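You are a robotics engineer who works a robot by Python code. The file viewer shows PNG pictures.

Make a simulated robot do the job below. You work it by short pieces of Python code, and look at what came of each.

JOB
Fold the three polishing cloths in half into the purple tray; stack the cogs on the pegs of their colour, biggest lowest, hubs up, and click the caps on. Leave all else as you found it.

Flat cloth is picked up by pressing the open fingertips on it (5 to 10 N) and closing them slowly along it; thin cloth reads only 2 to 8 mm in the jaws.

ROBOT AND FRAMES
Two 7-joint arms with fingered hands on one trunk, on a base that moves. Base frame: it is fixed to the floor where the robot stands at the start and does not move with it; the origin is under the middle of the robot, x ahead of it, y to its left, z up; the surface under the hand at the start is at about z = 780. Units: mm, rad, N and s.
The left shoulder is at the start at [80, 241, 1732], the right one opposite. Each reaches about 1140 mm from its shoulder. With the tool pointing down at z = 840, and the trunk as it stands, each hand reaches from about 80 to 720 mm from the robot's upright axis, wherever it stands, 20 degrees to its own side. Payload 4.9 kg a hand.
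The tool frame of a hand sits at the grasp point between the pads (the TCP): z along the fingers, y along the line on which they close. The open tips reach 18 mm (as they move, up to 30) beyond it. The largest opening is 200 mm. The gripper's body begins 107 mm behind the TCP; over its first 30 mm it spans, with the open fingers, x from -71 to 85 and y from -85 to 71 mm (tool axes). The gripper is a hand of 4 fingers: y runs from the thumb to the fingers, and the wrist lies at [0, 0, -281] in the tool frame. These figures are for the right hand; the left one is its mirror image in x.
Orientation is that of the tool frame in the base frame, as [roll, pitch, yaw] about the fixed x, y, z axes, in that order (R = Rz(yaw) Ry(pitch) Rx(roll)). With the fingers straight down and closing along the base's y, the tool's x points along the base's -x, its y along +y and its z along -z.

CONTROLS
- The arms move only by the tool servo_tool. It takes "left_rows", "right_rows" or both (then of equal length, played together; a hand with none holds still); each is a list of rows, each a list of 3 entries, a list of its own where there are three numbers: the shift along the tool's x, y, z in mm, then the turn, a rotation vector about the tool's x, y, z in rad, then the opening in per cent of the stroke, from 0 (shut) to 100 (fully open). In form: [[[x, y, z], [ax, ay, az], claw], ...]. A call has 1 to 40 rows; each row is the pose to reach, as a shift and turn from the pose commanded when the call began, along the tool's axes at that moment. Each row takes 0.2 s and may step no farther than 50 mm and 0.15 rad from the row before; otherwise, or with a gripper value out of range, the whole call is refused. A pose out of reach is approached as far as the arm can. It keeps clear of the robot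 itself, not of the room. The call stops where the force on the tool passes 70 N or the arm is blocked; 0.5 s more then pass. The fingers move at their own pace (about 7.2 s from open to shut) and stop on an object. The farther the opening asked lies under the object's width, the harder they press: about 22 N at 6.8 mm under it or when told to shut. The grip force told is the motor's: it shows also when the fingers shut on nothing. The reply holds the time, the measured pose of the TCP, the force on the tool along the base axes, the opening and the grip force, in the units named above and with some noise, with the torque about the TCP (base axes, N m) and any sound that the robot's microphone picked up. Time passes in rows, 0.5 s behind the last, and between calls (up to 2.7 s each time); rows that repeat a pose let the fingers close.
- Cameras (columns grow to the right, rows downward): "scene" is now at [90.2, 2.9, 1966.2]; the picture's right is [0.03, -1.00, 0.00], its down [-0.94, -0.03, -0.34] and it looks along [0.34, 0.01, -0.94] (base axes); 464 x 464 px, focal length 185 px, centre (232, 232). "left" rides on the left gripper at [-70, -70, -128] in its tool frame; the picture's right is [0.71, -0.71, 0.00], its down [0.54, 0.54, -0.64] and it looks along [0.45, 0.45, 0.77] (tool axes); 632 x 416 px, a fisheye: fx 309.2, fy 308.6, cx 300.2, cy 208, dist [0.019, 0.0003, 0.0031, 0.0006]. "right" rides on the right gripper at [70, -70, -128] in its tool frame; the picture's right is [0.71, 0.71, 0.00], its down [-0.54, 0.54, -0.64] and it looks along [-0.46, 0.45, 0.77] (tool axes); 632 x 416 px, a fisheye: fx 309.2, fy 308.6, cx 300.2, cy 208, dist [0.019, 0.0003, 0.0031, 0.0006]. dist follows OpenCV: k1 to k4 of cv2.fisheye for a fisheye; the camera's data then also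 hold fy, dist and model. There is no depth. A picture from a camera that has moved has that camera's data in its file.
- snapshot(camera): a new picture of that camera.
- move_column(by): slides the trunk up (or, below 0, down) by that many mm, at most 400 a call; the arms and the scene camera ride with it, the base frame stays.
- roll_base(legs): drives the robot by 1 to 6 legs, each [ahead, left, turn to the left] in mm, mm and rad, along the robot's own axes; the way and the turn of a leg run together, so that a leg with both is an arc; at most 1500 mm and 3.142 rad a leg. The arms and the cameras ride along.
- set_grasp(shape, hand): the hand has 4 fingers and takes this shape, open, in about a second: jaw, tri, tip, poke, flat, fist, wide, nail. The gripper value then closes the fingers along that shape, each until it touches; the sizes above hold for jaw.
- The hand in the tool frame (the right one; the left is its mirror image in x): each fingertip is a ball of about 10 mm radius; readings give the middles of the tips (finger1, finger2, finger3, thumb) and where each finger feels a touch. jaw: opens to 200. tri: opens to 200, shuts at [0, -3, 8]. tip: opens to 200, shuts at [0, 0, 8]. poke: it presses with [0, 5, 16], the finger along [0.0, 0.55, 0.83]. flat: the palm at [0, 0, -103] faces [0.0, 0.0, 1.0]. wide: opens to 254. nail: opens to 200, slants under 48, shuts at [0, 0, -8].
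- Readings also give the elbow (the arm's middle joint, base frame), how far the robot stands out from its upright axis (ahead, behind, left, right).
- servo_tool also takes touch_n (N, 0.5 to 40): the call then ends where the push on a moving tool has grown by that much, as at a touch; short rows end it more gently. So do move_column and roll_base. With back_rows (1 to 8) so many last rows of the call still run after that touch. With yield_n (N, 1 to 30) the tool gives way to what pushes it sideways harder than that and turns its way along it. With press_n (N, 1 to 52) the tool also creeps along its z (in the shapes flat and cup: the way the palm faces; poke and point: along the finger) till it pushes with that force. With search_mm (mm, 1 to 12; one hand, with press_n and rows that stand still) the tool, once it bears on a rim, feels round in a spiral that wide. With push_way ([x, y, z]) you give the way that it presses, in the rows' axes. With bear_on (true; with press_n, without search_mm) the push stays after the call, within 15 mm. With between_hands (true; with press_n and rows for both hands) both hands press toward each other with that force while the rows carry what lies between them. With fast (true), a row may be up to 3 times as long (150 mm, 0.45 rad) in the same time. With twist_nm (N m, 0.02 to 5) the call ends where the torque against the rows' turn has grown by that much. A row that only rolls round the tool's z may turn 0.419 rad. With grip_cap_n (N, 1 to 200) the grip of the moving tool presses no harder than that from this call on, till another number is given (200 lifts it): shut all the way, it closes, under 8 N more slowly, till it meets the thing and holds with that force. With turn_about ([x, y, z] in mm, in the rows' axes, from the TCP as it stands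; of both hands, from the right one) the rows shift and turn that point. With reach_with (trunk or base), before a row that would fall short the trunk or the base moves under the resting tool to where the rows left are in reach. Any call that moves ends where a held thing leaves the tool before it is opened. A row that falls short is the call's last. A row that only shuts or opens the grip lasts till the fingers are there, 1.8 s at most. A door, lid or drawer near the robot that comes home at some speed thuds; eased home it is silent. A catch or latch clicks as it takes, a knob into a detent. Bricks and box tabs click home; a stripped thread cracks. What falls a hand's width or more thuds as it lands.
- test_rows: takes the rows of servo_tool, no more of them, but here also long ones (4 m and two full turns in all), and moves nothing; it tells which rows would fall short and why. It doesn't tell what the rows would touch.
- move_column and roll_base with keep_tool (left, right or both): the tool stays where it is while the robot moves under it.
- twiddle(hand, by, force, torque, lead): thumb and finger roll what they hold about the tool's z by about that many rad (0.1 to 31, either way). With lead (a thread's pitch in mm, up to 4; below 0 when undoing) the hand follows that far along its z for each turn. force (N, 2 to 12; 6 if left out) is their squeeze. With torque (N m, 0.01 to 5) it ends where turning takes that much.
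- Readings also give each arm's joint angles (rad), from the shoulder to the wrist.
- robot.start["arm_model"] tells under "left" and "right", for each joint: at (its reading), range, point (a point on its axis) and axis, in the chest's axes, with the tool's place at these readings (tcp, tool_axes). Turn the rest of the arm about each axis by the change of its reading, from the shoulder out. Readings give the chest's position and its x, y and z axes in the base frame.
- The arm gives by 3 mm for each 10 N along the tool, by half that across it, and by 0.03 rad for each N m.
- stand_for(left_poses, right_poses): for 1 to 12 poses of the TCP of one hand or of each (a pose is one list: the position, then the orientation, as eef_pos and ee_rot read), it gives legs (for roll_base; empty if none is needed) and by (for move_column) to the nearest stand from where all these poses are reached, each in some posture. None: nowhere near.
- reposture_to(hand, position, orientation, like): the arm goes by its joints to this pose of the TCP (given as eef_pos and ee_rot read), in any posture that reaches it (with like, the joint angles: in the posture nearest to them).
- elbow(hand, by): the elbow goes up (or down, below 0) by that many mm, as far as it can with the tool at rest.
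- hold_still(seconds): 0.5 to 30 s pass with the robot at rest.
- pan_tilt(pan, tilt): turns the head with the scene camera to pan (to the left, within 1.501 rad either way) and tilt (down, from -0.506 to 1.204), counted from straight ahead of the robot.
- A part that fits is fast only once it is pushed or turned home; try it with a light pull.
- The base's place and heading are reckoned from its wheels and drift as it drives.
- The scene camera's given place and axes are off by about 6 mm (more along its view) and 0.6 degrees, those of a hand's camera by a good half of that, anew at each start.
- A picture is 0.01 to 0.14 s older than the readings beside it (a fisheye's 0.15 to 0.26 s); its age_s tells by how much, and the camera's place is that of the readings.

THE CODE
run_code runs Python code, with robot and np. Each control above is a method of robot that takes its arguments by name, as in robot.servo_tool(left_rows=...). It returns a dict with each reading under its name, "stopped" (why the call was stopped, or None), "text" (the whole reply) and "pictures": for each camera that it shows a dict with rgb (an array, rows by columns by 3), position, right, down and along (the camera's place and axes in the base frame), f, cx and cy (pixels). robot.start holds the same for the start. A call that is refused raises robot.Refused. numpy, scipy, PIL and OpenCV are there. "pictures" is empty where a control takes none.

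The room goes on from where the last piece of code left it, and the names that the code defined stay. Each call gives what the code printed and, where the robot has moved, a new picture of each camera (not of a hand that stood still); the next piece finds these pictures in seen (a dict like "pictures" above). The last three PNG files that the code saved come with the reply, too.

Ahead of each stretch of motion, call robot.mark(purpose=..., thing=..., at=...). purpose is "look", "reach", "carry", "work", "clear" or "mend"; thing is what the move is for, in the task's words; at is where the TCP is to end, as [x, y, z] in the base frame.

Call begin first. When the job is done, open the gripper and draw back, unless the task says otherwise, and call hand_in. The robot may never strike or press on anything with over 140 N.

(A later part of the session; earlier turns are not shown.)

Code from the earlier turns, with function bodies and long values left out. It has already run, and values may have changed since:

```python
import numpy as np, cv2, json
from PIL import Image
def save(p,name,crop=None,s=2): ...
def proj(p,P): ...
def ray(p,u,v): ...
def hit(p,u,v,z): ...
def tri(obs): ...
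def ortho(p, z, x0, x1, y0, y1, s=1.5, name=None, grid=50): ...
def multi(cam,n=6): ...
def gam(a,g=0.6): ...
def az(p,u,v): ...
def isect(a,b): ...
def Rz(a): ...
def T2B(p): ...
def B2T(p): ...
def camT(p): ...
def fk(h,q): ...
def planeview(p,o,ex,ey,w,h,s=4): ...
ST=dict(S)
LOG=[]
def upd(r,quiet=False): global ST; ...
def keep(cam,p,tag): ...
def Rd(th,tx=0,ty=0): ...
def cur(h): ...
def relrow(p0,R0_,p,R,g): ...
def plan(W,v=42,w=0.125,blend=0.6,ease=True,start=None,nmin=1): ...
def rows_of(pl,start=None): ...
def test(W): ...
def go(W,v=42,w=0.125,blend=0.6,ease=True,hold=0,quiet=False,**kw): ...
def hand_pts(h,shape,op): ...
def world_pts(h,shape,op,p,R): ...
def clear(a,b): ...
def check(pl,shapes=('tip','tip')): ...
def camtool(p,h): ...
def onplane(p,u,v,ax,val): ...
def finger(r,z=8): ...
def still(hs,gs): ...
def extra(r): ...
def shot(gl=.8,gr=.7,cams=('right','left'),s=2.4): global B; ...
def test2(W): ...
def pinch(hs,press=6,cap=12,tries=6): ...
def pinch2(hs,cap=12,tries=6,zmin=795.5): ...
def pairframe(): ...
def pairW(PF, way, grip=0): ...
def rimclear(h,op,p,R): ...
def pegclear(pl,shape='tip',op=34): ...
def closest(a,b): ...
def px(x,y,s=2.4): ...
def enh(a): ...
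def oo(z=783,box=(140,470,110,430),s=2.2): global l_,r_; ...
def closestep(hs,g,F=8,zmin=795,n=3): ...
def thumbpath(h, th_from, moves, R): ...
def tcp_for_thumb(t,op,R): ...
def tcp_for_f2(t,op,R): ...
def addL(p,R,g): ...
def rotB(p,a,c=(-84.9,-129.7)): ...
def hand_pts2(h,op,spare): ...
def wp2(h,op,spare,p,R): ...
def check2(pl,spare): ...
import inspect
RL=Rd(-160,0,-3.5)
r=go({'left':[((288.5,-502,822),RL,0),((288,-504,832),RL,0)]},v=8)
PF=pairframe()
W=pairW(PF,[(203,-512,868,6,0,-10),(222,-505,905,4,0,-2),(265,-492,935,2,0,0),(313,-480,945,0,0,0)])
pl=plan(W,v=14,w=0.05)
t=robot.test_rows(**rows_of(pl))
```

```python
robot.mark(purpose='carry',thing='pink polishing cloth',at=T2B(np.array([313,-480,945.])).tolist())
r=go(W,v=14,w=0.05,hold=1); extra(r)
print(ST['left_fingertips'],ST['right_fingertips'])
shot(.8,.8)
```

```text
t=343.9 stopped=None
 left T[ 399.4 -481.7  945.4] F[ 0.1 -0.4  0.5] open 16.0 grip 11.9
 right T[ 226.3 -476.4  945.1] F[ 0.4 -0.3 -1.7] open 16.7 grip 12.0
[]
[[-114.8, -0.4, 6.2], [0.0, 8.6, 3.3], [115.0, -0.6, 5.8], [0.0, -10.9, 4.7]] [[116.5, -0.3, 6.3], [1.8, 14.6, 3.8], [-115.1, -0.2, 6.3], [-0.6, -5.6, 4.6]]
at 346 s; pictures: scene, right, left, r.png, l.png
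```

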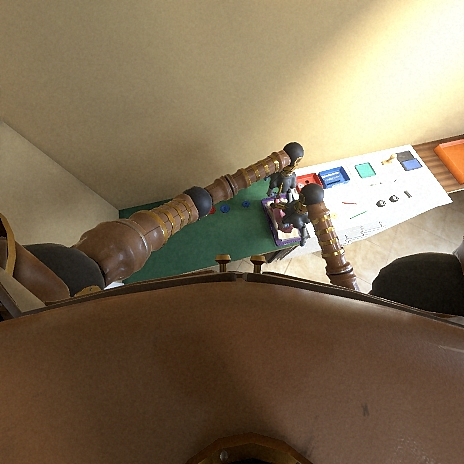

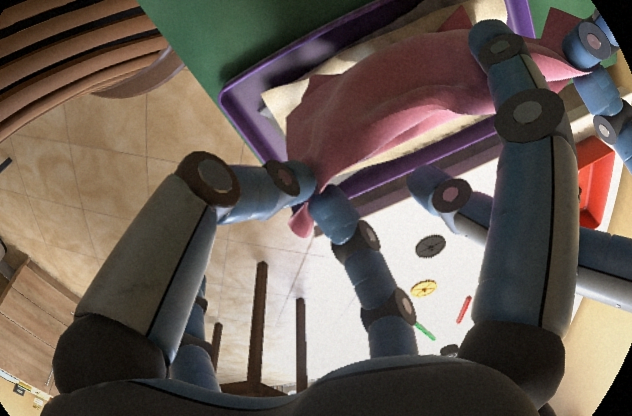

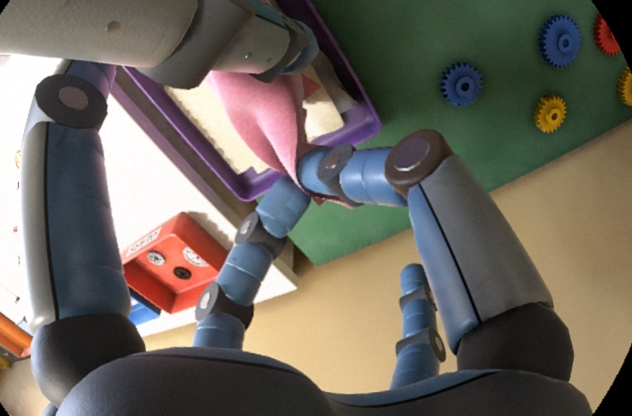

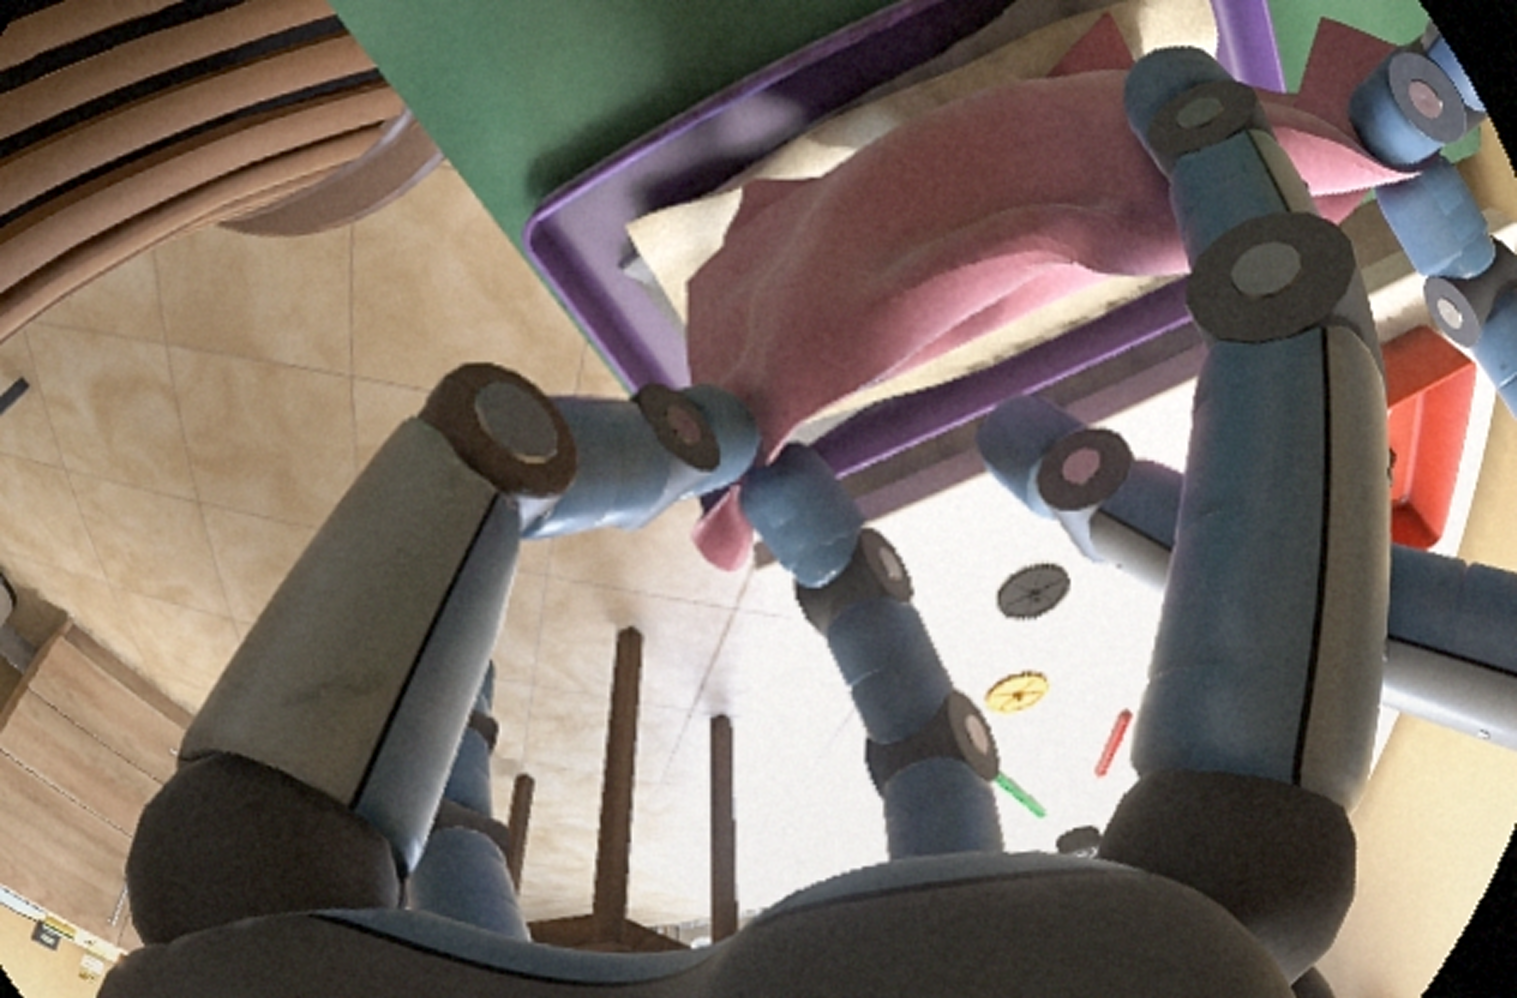

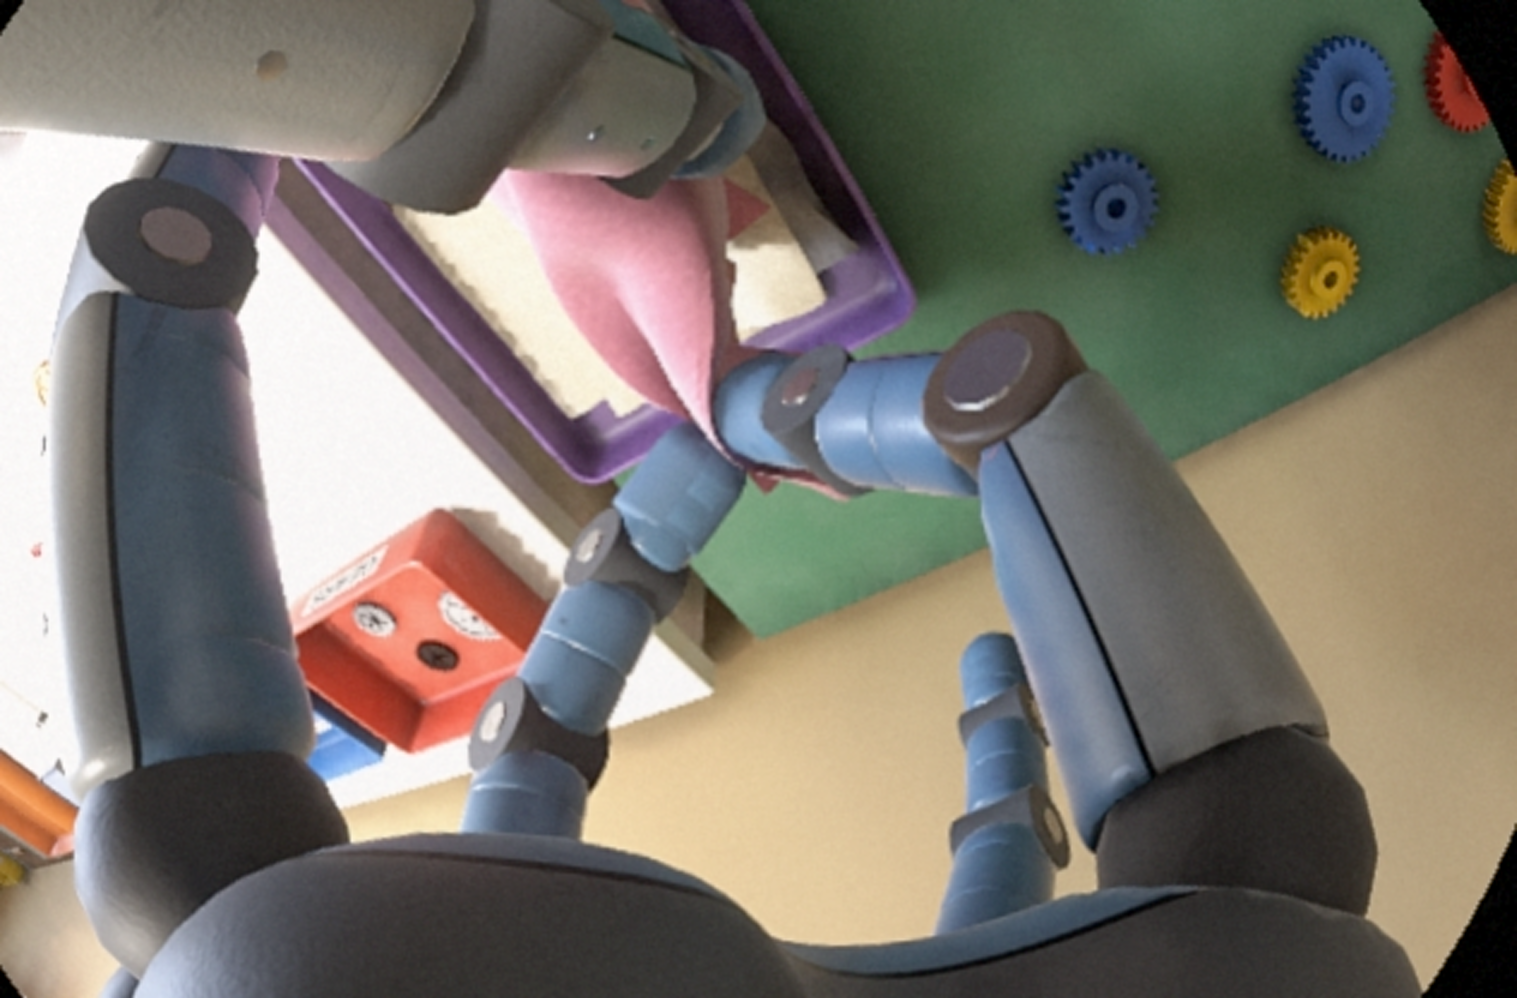

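```python
r_=camT(multi('right',5)); l_=camT(multi('left',5))
print(cur('left')[0],cur('right')[0])
print('A',tri([(r_,*px(1107,13)),(l_,*px(770,205))]))
for c in [(848,497),(770,490),(765,352),(735,265)]:
    print('B?',c,tri([(r_,*px(1322,18)),(l_,*px(*c))]))
for z in (800,830,860,880,900,920,940): print(z,hit(r_,*px(1322,18),z).round(),hit(r_,*px(745,183),z).round(),hit(r_,*px(688,278),z).round(),hit(r_,*px(1107,13),z).round())
save(gam(r_['rgb'],.6),'zr.png',(420,0,632,140),7)
save(gam(l_['rgb'],.6),'zl.png',(200,60,400,230),7)
sc=multi('scene',6); save(gam(sc['rgb'],.8),'zs.png',(245,160,335,260),10)
```

```text
[ 399.37139128 -481.71794842  945.4       ] [ 226.27363342 -476.43720764  945.1       ]
A (array([ 386.45787857, -455.34533433,  828.21833331]), [1.4645492396976978, 1.4645492396976378])
B? (848, 497) (array([ 633.92181693, -544.87067909,  653.98086485]), [9.603699263978172, 9.603699263978122])
B? (770, 490) (array([ 483.24850402, -500.98294436,  829.99155838]), [17.18094760061605, 17.18094760061607])
B? (765, 352) (array([ 386.62655827, -452.11944557,  936.11451532]), [8.998433099230628, 8.998433099230516])
B? (735, 265) (array([ 355.1418572 , -438.42119416,  974.1362534 ]), [9.366663374764883, 9.366663374765029])
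800 [ 502. -494.  800.] [ 247. -462.  800.] [ 208. -484.  800.] [ 400. -461.  800.]
830 [ 477. -483.  830.] [ 250. -454.  830.] [ 215. -474.  830.] [ 386. -454.  830.]
860 [ 452. -472.  860.] [ 253. -446.  860.] [ 223. -464.  860.] [ 373. -446.  860.]
880 [ 435. -464.  880.] [ 255. -441.  880.] [ 227. -457.  880.] [ 363. -441.  880.]
900 [ 419. -457.  900.] [ 257. -436.  900.] [ 232. -451.  900.] [ 354. -436.  900.]
920 [ 402. -449.  920.] [ 259. -431.  920.] [ 237. -444.  920.] [ 345. -431.  920.]
940 [ 385. -442.  940.] [ 261. -426.  940.] [ 242. -437.  940.] [ 336. -426.  940.]
at 346 s; pictures: zr.png, zl.png, zs.png
```

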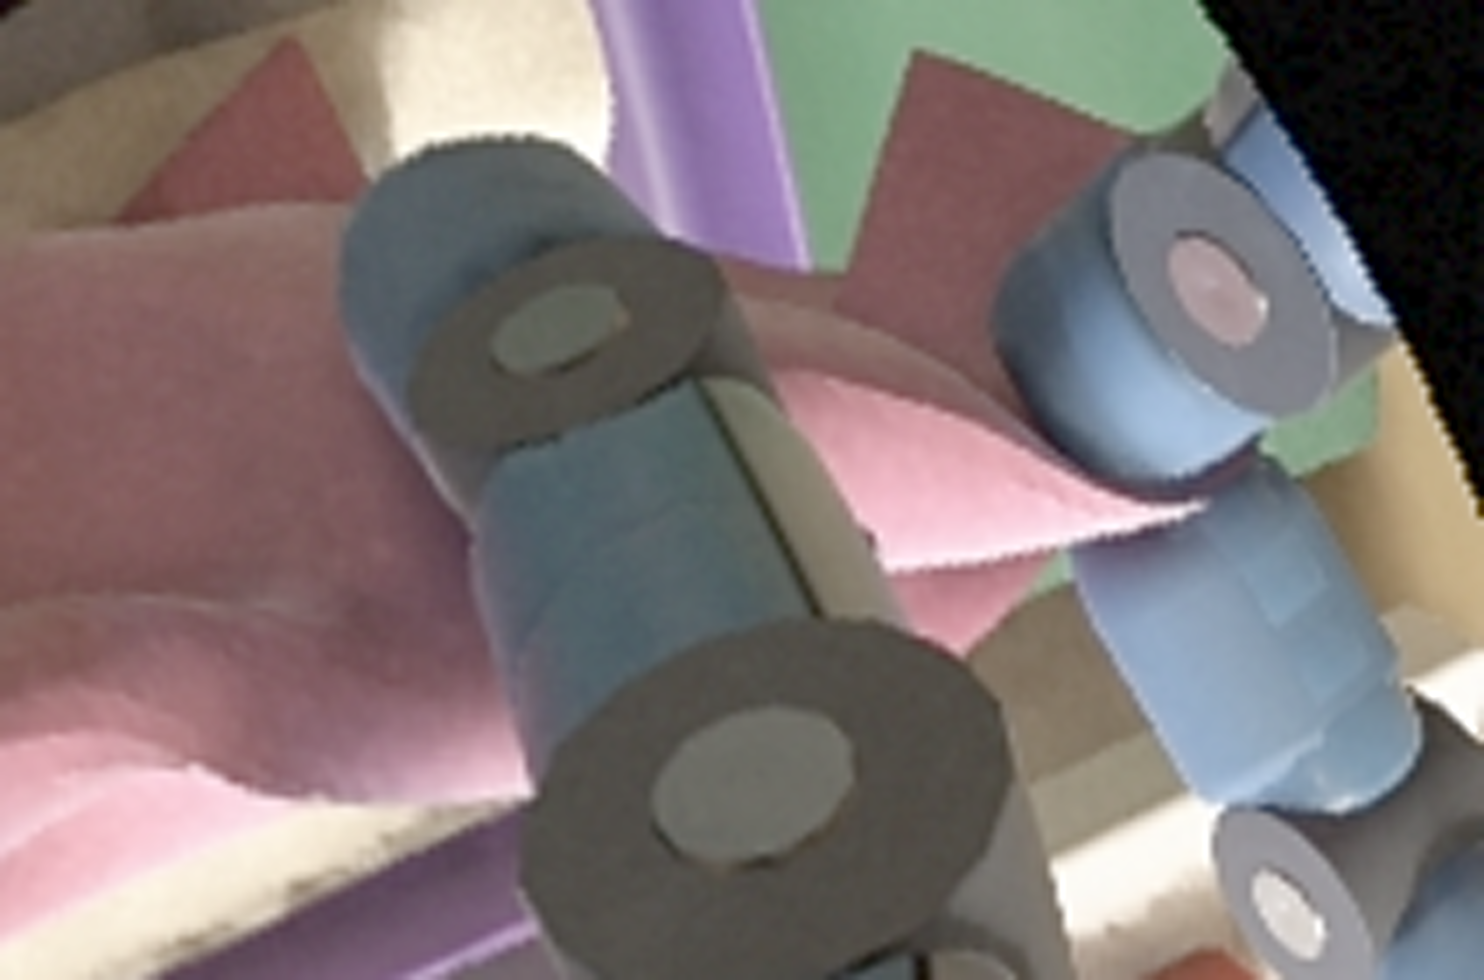

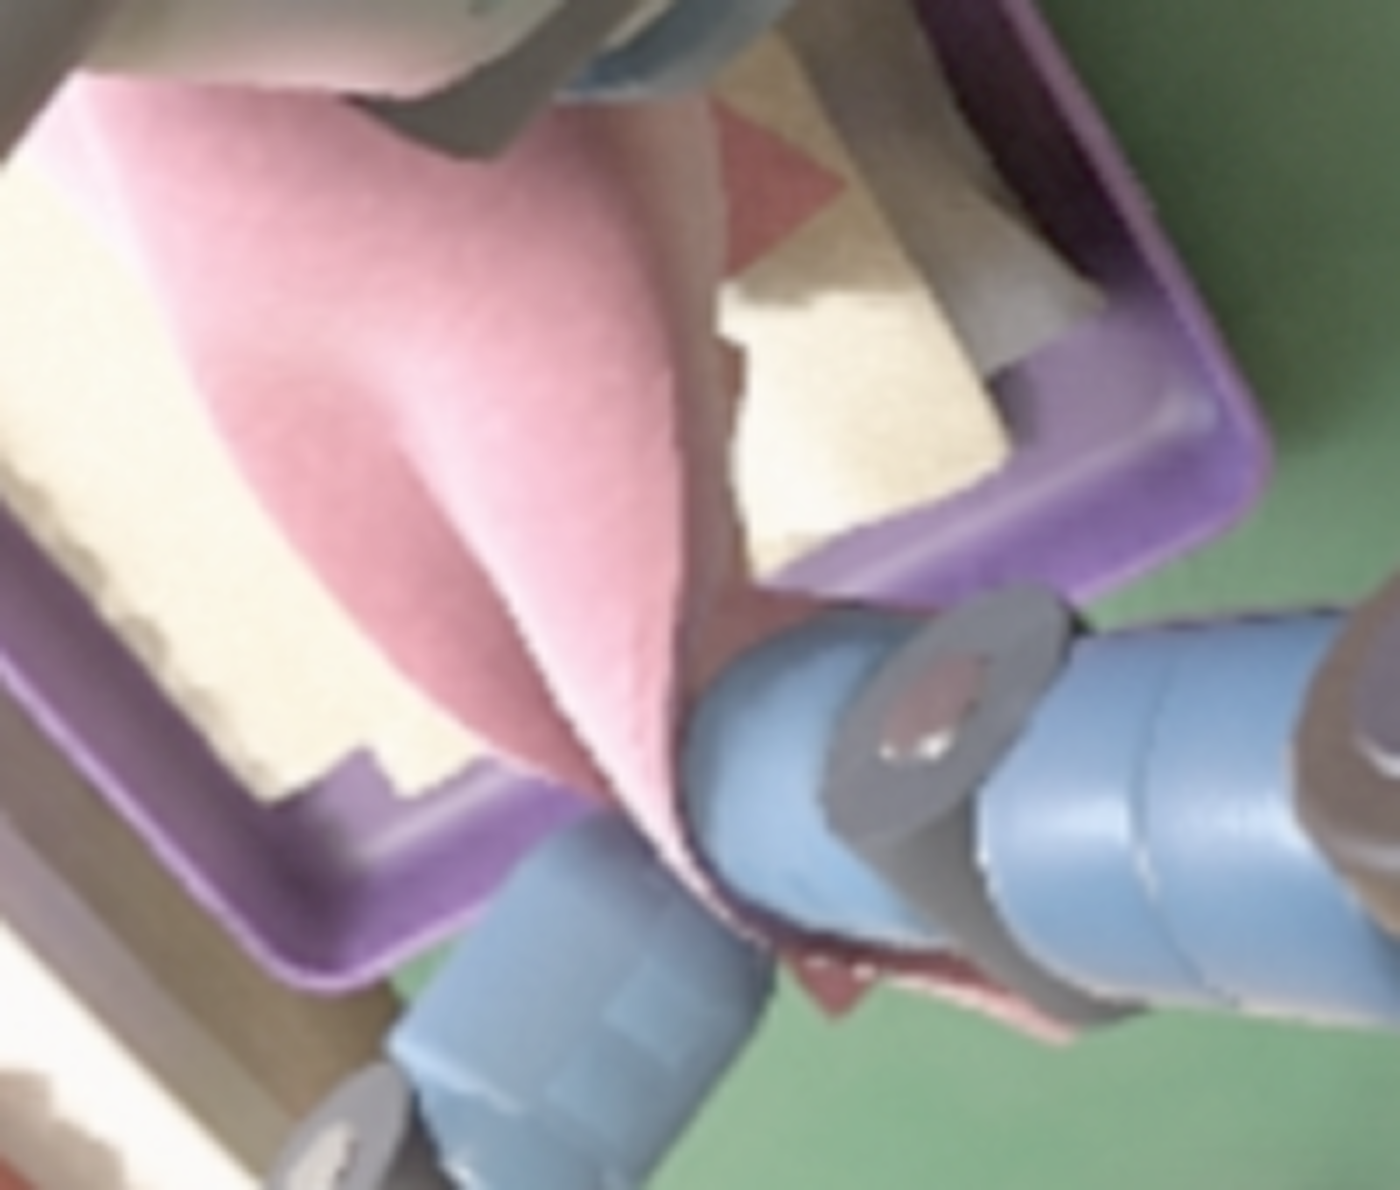

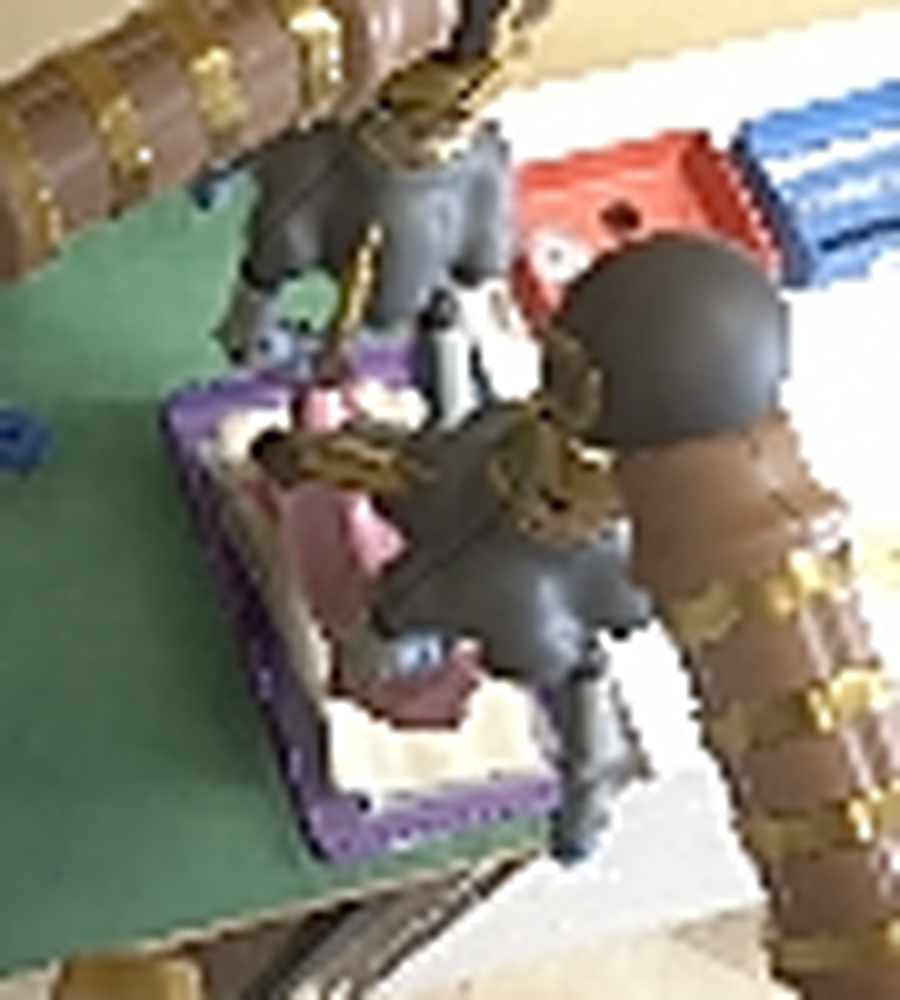

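```python
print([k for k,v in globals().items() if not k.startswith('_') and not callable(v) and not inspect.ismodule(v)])
print(type(LOG),len(LOG))
try:
    print(list(LOG.keys()) if isinstance(LOG,dict) else [(i,e.get('name'),e.get('cam')) for i,e in enumerate(LOG)][:80])
except Exception as e: print(e, type(LOG[0]), LOG[0].keys() if hasattr(LOG[0],'keys') else [type(x) for x in LOG[0]])
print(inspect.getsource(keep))
im=gam(l_['rgb'],.6).copy(); im=cv2.resize(im,None,fx=4,fy=4,interpolation=cv2.INTER_CUBIC)
for z in range(860,941,10):
    X=hit(r_,*px(1322,18),z); uv=proj(l_,X); c=(int((uv[0]+.5)*4),int((uv[1]+.5)*4)); cv2.circle(im,c,3,(255,255,0),-1); cv2.putText(im,str(z),(c[0]+4,c[1]),0,0.45,(255,255,0),1)
Image.fromarray(im[400:1000,1000:1700]).save('zl.png')
```

```text
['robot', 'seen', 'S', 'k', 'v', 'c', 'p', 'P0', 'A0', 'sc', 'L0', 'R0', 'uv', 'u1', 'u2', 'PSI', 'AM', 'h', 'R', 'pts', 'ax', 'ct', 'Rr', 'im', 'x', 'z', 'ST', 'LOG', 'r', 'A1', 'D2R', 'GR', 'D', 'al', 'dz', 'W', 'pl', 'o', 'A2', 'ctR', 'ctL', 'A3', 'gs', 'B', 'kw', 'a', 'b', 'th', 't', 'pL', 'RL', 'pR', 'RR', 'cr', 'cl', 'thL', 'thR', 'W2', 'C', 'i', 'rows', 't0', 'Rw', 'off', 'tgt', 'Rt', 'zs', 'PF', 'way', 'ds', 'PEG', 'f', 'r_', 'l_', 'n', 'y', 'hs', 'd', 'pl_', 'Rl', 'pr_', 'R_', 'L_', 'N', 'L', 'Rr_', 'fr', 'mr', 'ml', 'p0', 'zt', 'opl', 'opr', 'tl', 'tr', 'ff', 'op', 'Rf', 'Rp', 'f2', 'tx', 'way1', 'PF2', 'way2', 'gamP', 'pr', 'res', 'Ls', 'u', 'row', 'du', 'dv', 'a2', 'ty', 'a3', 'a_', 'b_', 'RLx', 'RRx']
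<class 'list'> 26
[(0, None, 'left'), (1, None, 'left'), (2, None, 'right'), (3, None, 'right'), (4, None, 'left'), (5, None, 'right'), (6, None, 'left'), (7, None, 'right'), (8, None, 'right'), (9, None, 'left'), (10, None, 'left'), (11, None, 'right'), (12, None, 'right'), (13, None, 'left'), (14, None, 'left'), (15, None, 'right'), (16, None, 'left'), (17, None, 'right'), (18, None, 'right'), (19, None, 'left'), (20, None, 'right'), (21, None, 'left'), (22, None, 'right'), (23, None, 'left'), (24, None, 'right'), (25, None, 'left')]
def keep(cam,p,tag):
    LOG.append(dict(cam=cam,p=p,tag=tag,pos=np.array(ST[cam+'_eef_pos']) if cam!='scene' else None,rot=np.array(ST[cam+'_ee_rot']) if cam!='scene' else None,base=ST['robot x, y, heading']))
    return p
at 346 s; pictures: zl.png
```

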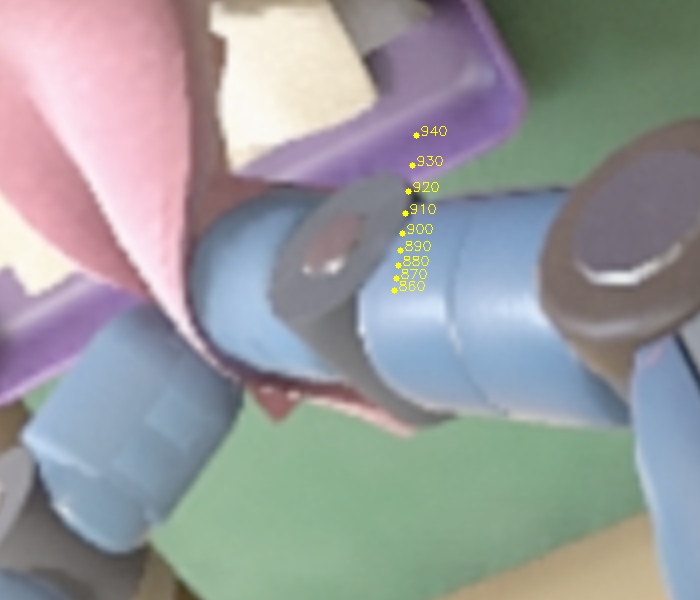

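```python
print([(i,e['tag'],e['cam']) for i,e in enumerate(LOG)])
p=camT(robot.start['pictures']['scene'])
Image.fromarray(ortho(p,783,130,640,-620,430,s=1.4)).save('o.png')
```

```text
[(0, 'A0', 'left'), (1, 'A1', 'left'), (2, 'A0', 'right'), (3, 'A1', 'right'), (4, 'A2', 'left'), (5, 'A2', 'right'), (6, 'A3', 'left'), (7, 'A3', 'right'), (8, 'tray1', 'right'), (9, 'tray1', 'left'), (10, 'beige0', 'left'), (11, 'beige0', 'right'), (12, 'tray2', 'right'), (13, 'tray2', 'left'), (14, 'pink0', 'left'), (15, 'pink0', 'right'), (16, 'pink1', 'left'), (17, 'pink1', 'right'), (18, 'pinkhover2', 'right'), (19, 'pinkhover2', 'left'), (20, 'pinkair', 'right'), (21, 'pinkair', 'left'), (22, 'pinkair2', 'right'), (23, 'pinkair2', 'left'), (24, 'traydrop', 'right'), (25, 'traydrop', 'left')]
at 346 s; pictures: o.png
```

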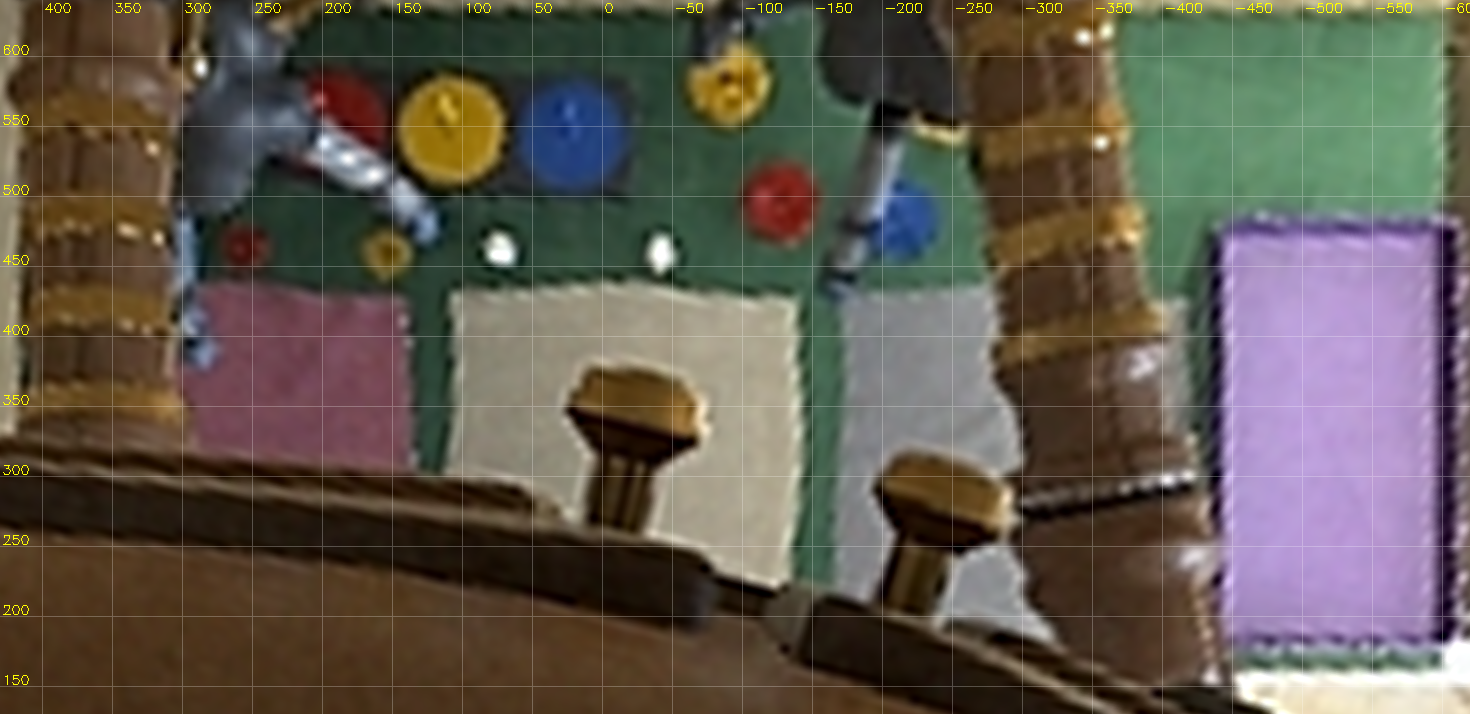

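```python
Image.fromarray(np.hstack([enh(ortho(camT(LOG[i]['p']),783,140,470,110,430,s=2.2)) for i in (14,15)])).save('o.png')
Image.fromarray(np.hstack([cv2.resize(gam(LOG[i]['p']['rgb'],.65),None,fx=1.25,fy=1.25) for i in (22,23)])).save('o2.png')
save(gam(r_['rgb'],.6),'zr.png',(240,0,632,260),3.8)
```

```text
at 346 s; pictures: o.png, o2.png, zr.png
```

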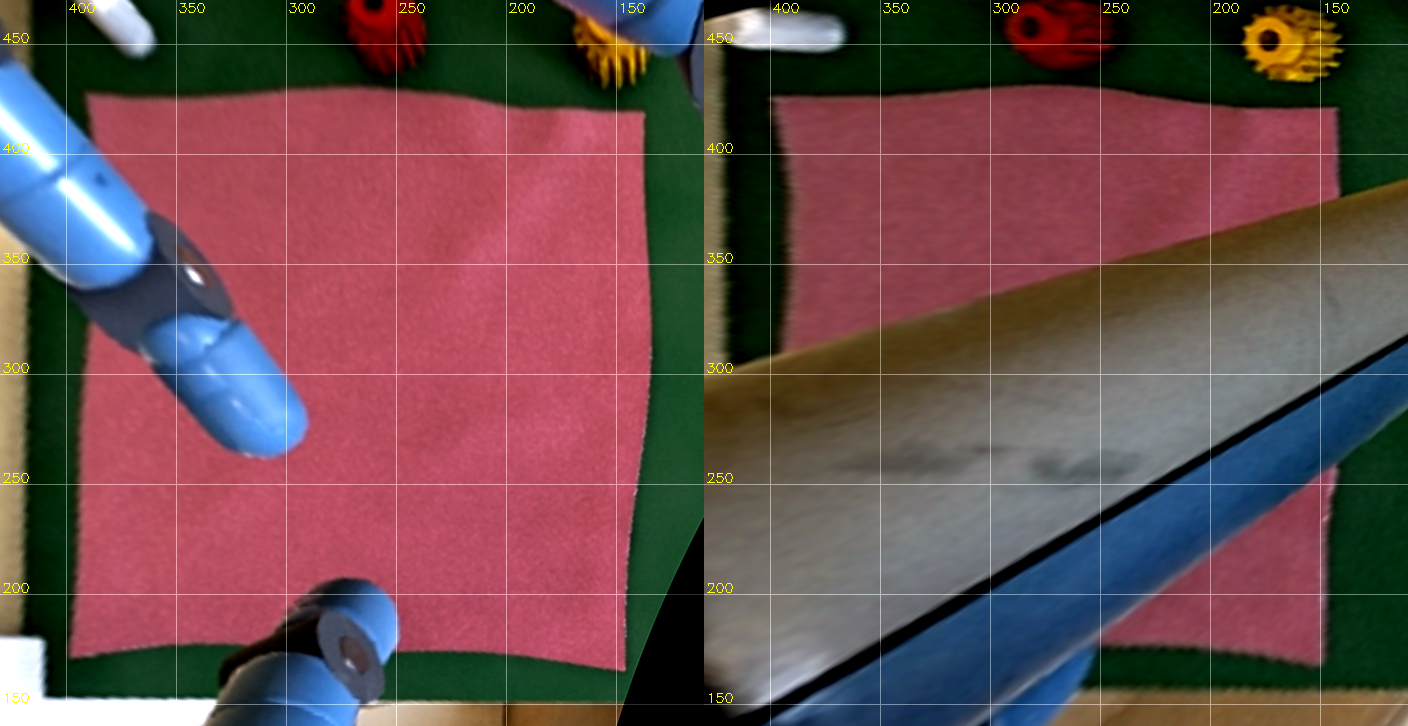

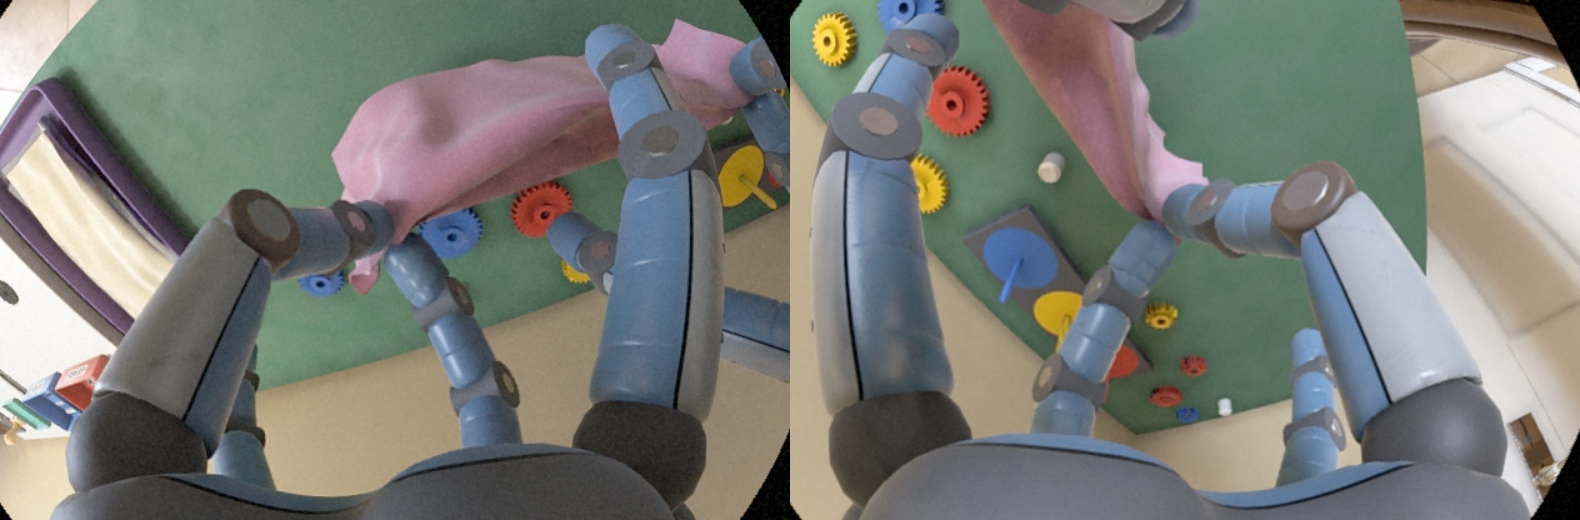

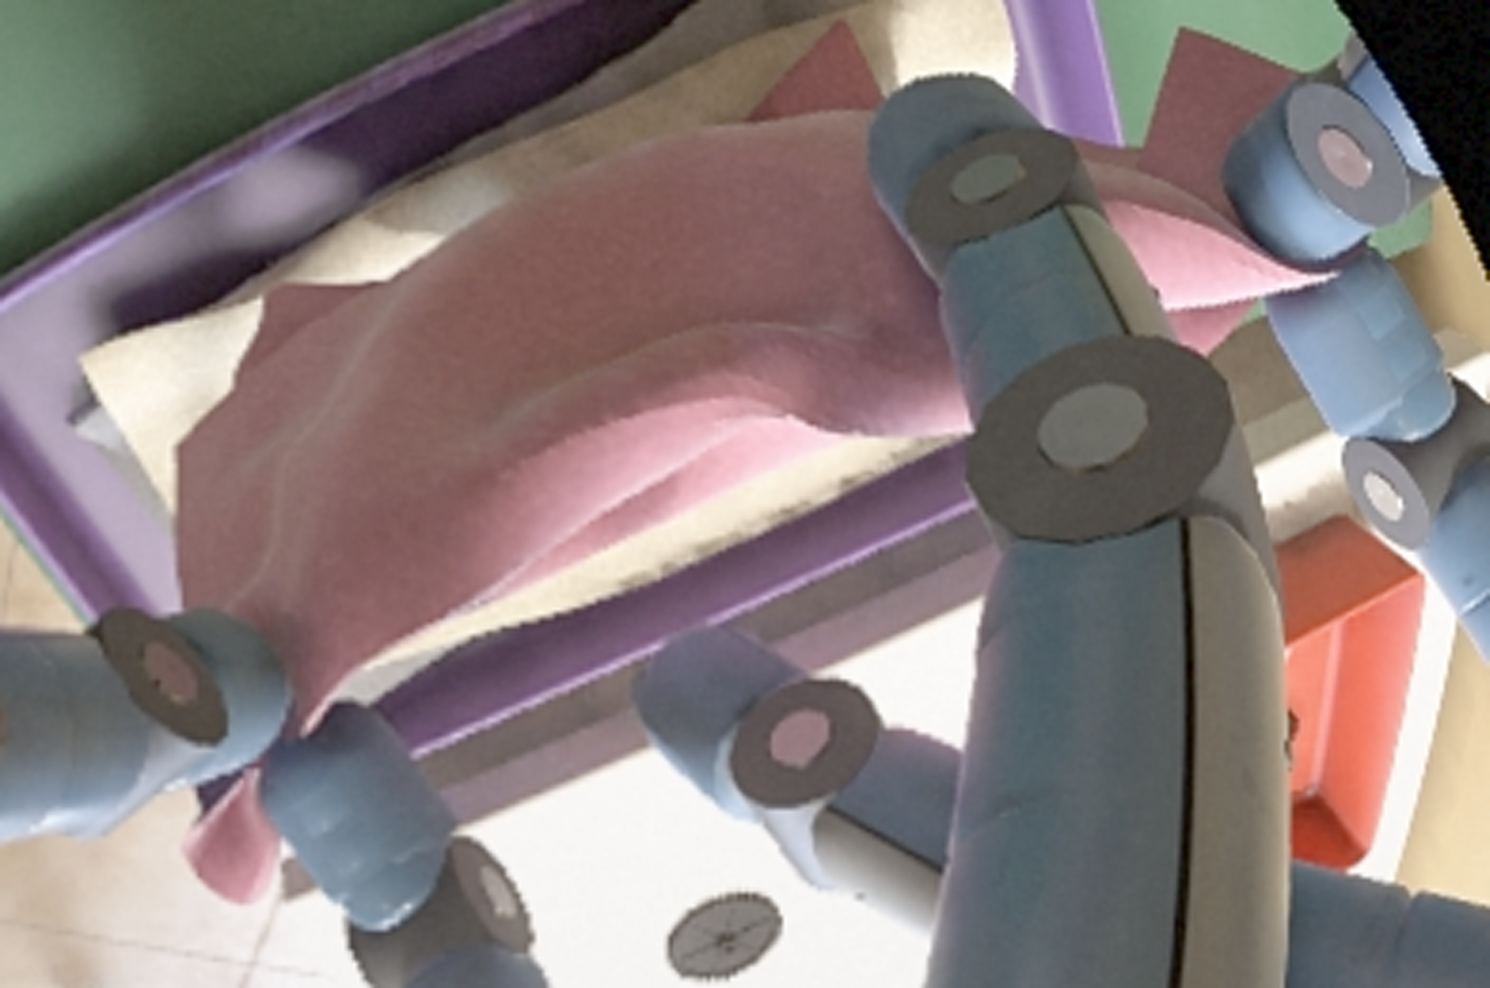

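```python
def hitv(p,x,y,v):
    d=ray(p,x,y); o=np.array(p['position']); return o+d*(v-o[1])/d[1]
def zz(x,y,s=3.8,ox=240,oy=0): return (ox+(x+.5)/s-.5,oy+(y+.5)/s-.5)
print(r_['position'],l_['position'])
for q in [(310,730),(350,670),(440,620),(520,570),(600,520),(720,440),(780,415),(860,435),(960,430),(500,500),(600,425),(700,400),(1335,275),(1200,230),(1110,205),(1170,305)]:
    print(q,[hitv(r_,*zz(*q),v).round().tolist() for v in (-475,-485,-495,-505)])
print('left')
for q in [(712,430),(690,370),(660,320),(620,280),(590,260),(560,200),(690,410),(620,370),(560,300),(520,220),(715,300),(700,230),(680,185)]:
    print(q,[hitv(l_,*px(*q),v).round().tolist() for v in (-470,-480,-490,-500)])
```

```text
[ 274.02341934 -392.0587273  1073.9       ] [ 321.37847143 -426.04385702 1075.5       ]
(310, 730) [[239.0, -475.0, 953.0], [234.0, -485.0, 939.0], [230.0, -495.0, 924.0], [226.0, -505.0, 910.0]]
(350, 670) [[245.0, -475.0, 944.0], [242.0, -485.0, 929.0], [238.0, -495.0, 913.0], [235.0, -505.0, 898.0]]
(440, 620) [[259.0, -475.0, 943.0], [257.0, -485.0, 927.0], [255.0, -495.0, 911.0], [253.0, -505.0, 895.0]]
(520, 570) [[271.0, -475.0, 940.0], [271.0, -485.0, 924.0], [271.0, -495.0, 908.0], [270.0, -505.0, 891.0]]
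(600, 520) [[284.0, -475.0, 937.0], [285.0, -485.0, 921.0], [286.0, -495.0, 904.0], [287.0, -505.0, 888.0]]
(720, 440) [[304.0, -475.0, 931.0], [308.0, -485.0, 914.0], [312.0, -495.0, 897.0], [315.0, -505.0, 880.0]]
(780, 415) [[314.0, -475.0, 932.0], [318.0, -485.0, 915.0], [323.0, -495.0, 897.0], [328.0, -505.0, 880.0]]
(860, 435) [[320.0, -475.0, 945.0], [325.0, -485.0, 929.0], [331.0, -495.0, 914.0], [336.0, -505.0, 898.0]]
(960, 430) [[330.0, -475.0, 953.0], [337.0, -485.0, 938.0], [344.0, -495.0, 924.0], [351.0, -505.0, 909.0]]
(500, 500) [[273.0, -475.0, 920.0], [273.0, -485.0, 901.0], [272.0, -495.0, 883.0], [272.0, -505.0, 864.0]]
(600, 425) [[292.0, -475.0, 912.0], [294.0, -485.0, 892.0], [296.0, -495.0, 873.0], [298.0, -505.0, 853.0]]
(700, 400) [[306.0, -475.0, 918.0], [310.0, -485.0, 899.0], [314.0, -495.0, 881.0], [318.0, -505.0, 862.0]]
(1335, 275) [[394.0, -475.0, 956.0], [408.0, -485.0, 942.0], [423.0, -495.0, 928.0], [437.0, -505.0, 913.0]]
(1200, 230) [[389.0, -475.0, 932.0], [403.0, -485.0, 914.0], [417.0, -495.0, 897.0], [431.0, -505.0, 880.0]]
(1110, 205) [[386.0, -475.0, 914.0], [399.0, -485.0, 894.0], [413.0, -495.0, 875.0], [426.0, -505.0, 856.0]]
(1170, 305) [[370.0, -475.0, 947.0], [382.0, -485.0, 931.0], [393.0, -495.0, 916.0], [405.0, -505.0, 901.0]]
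left
(712, 430) [[380.0, -470.0, 964.0], [393.0, -480.0, 939.0], [406.0, -490.0, 914.0], [420.0, -500.0, 889.0]]
(690, 370) [[372.0, -470.0, 954.0], [383.0, -480.0, 927.0], [395.0, -490.0, 899.0], [406.0, -500.0, 872.0]]
(660, 320) [[362.0, -470.0, 951.0], [371.0, -480.0, 922.0], [380.0, -490.0, 894.0], [389.0, -500.0, 865.0]]
(620, 280) [[350.0, -470.0, 954.0], [357.0, -480.0, 927.0], [363.0, -490.0, 899.0], [370.0, -500.0, 872.0]]
(590, 260) [[343.0, -470.0, 960.0], [348.0, -480.0, 933.0], [353.0, -490.0, 907.0], [358.0, -500.0, 881.0]]
(560, 200) [[333.0, -470.0, 953.0], [335.0, -480.0, 925.0], [338.0, -490.0, 897.0], [340.0, -500.0, 870.0]]
(690, 410) [[373.0, -470.0, 967.0], [385.0, -480.0, 942.0], [397.0, -490.0, 917.0], [409.0, -500.0, 892.0]]
(620, 370) [[356.0, -470.0, 979.0], [364.0, -480.0, 957.0], [372.0, -490.0, 935.0], [380.0, -500.0, 912.0]]
(560, 300) [[342.0, -470.0, 979.0], [346.0, -480.0, 957.0], [351.0, -490.0, 935.0], [356.0, -500.0, 913.0]]
(520, 220) [[330.0, -470.0, 972.0], [332.0, -480.0, 949.0], [334.0, -490.0, 925.0], [335.0, -500.0, 901.0]]
(715, 300) [[378.0, -470.0, 910.0], [390.0, -480.0, 873.0], [403.0, -490.0, 835.0], [416.0, -500.0, 798.0]]
(700, 230) [[368.0, -470.0, 879.0], [379.0, -480.0, 835.0], [390.0, -490.0, 790.0], [400.0, -500.0, 746.0]]
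(680, 185) [[357.0, -470.0, 866.0], [365.0, -480.0, 819.0], [373.0, -490.0, 771.0], [381.0, -500.0, 724.0]]
at 346 s; pictures: none, as the robot has not moved
```

```python
Image.fromarray(np.vstack([np.hstack([cv2.resize(gam(LOG[i]['p']['rgb'],.65),None,fx=1.25,fy=1.25) for i in pr_]) for pr_ in ((8,9),(12,13))])).save('o2.png')
Image.fromarray(np.vstack([np.hstack([cv2.resize(gam(LOG[i]['p']['rgb'],.65),None,fx=1.25,fy=1.25) for i in pr_]) for pr_ in ((20,21),(24,25))])).save('o3.png')
for i in (8,9,12,13,20,21,22,23,24,25): print(i,B2T(LOG[i]['pos']).round())
```

```text
8 [ 221. -559.  966.]
9 [ 407. -559.  965.]
12 [ 218. -581.  965.]
13 [ 410. -562.  965.]
20 [340.  54. 935.]
21 [238. 212. 935.]
22 [ 350. -222.  935.]
23 [350. -34. 936.]
24 [ 219. -484.  949.]
25 [ 407. -490.  949.]
at 346 s; pictures: o2.png, o3.png
```

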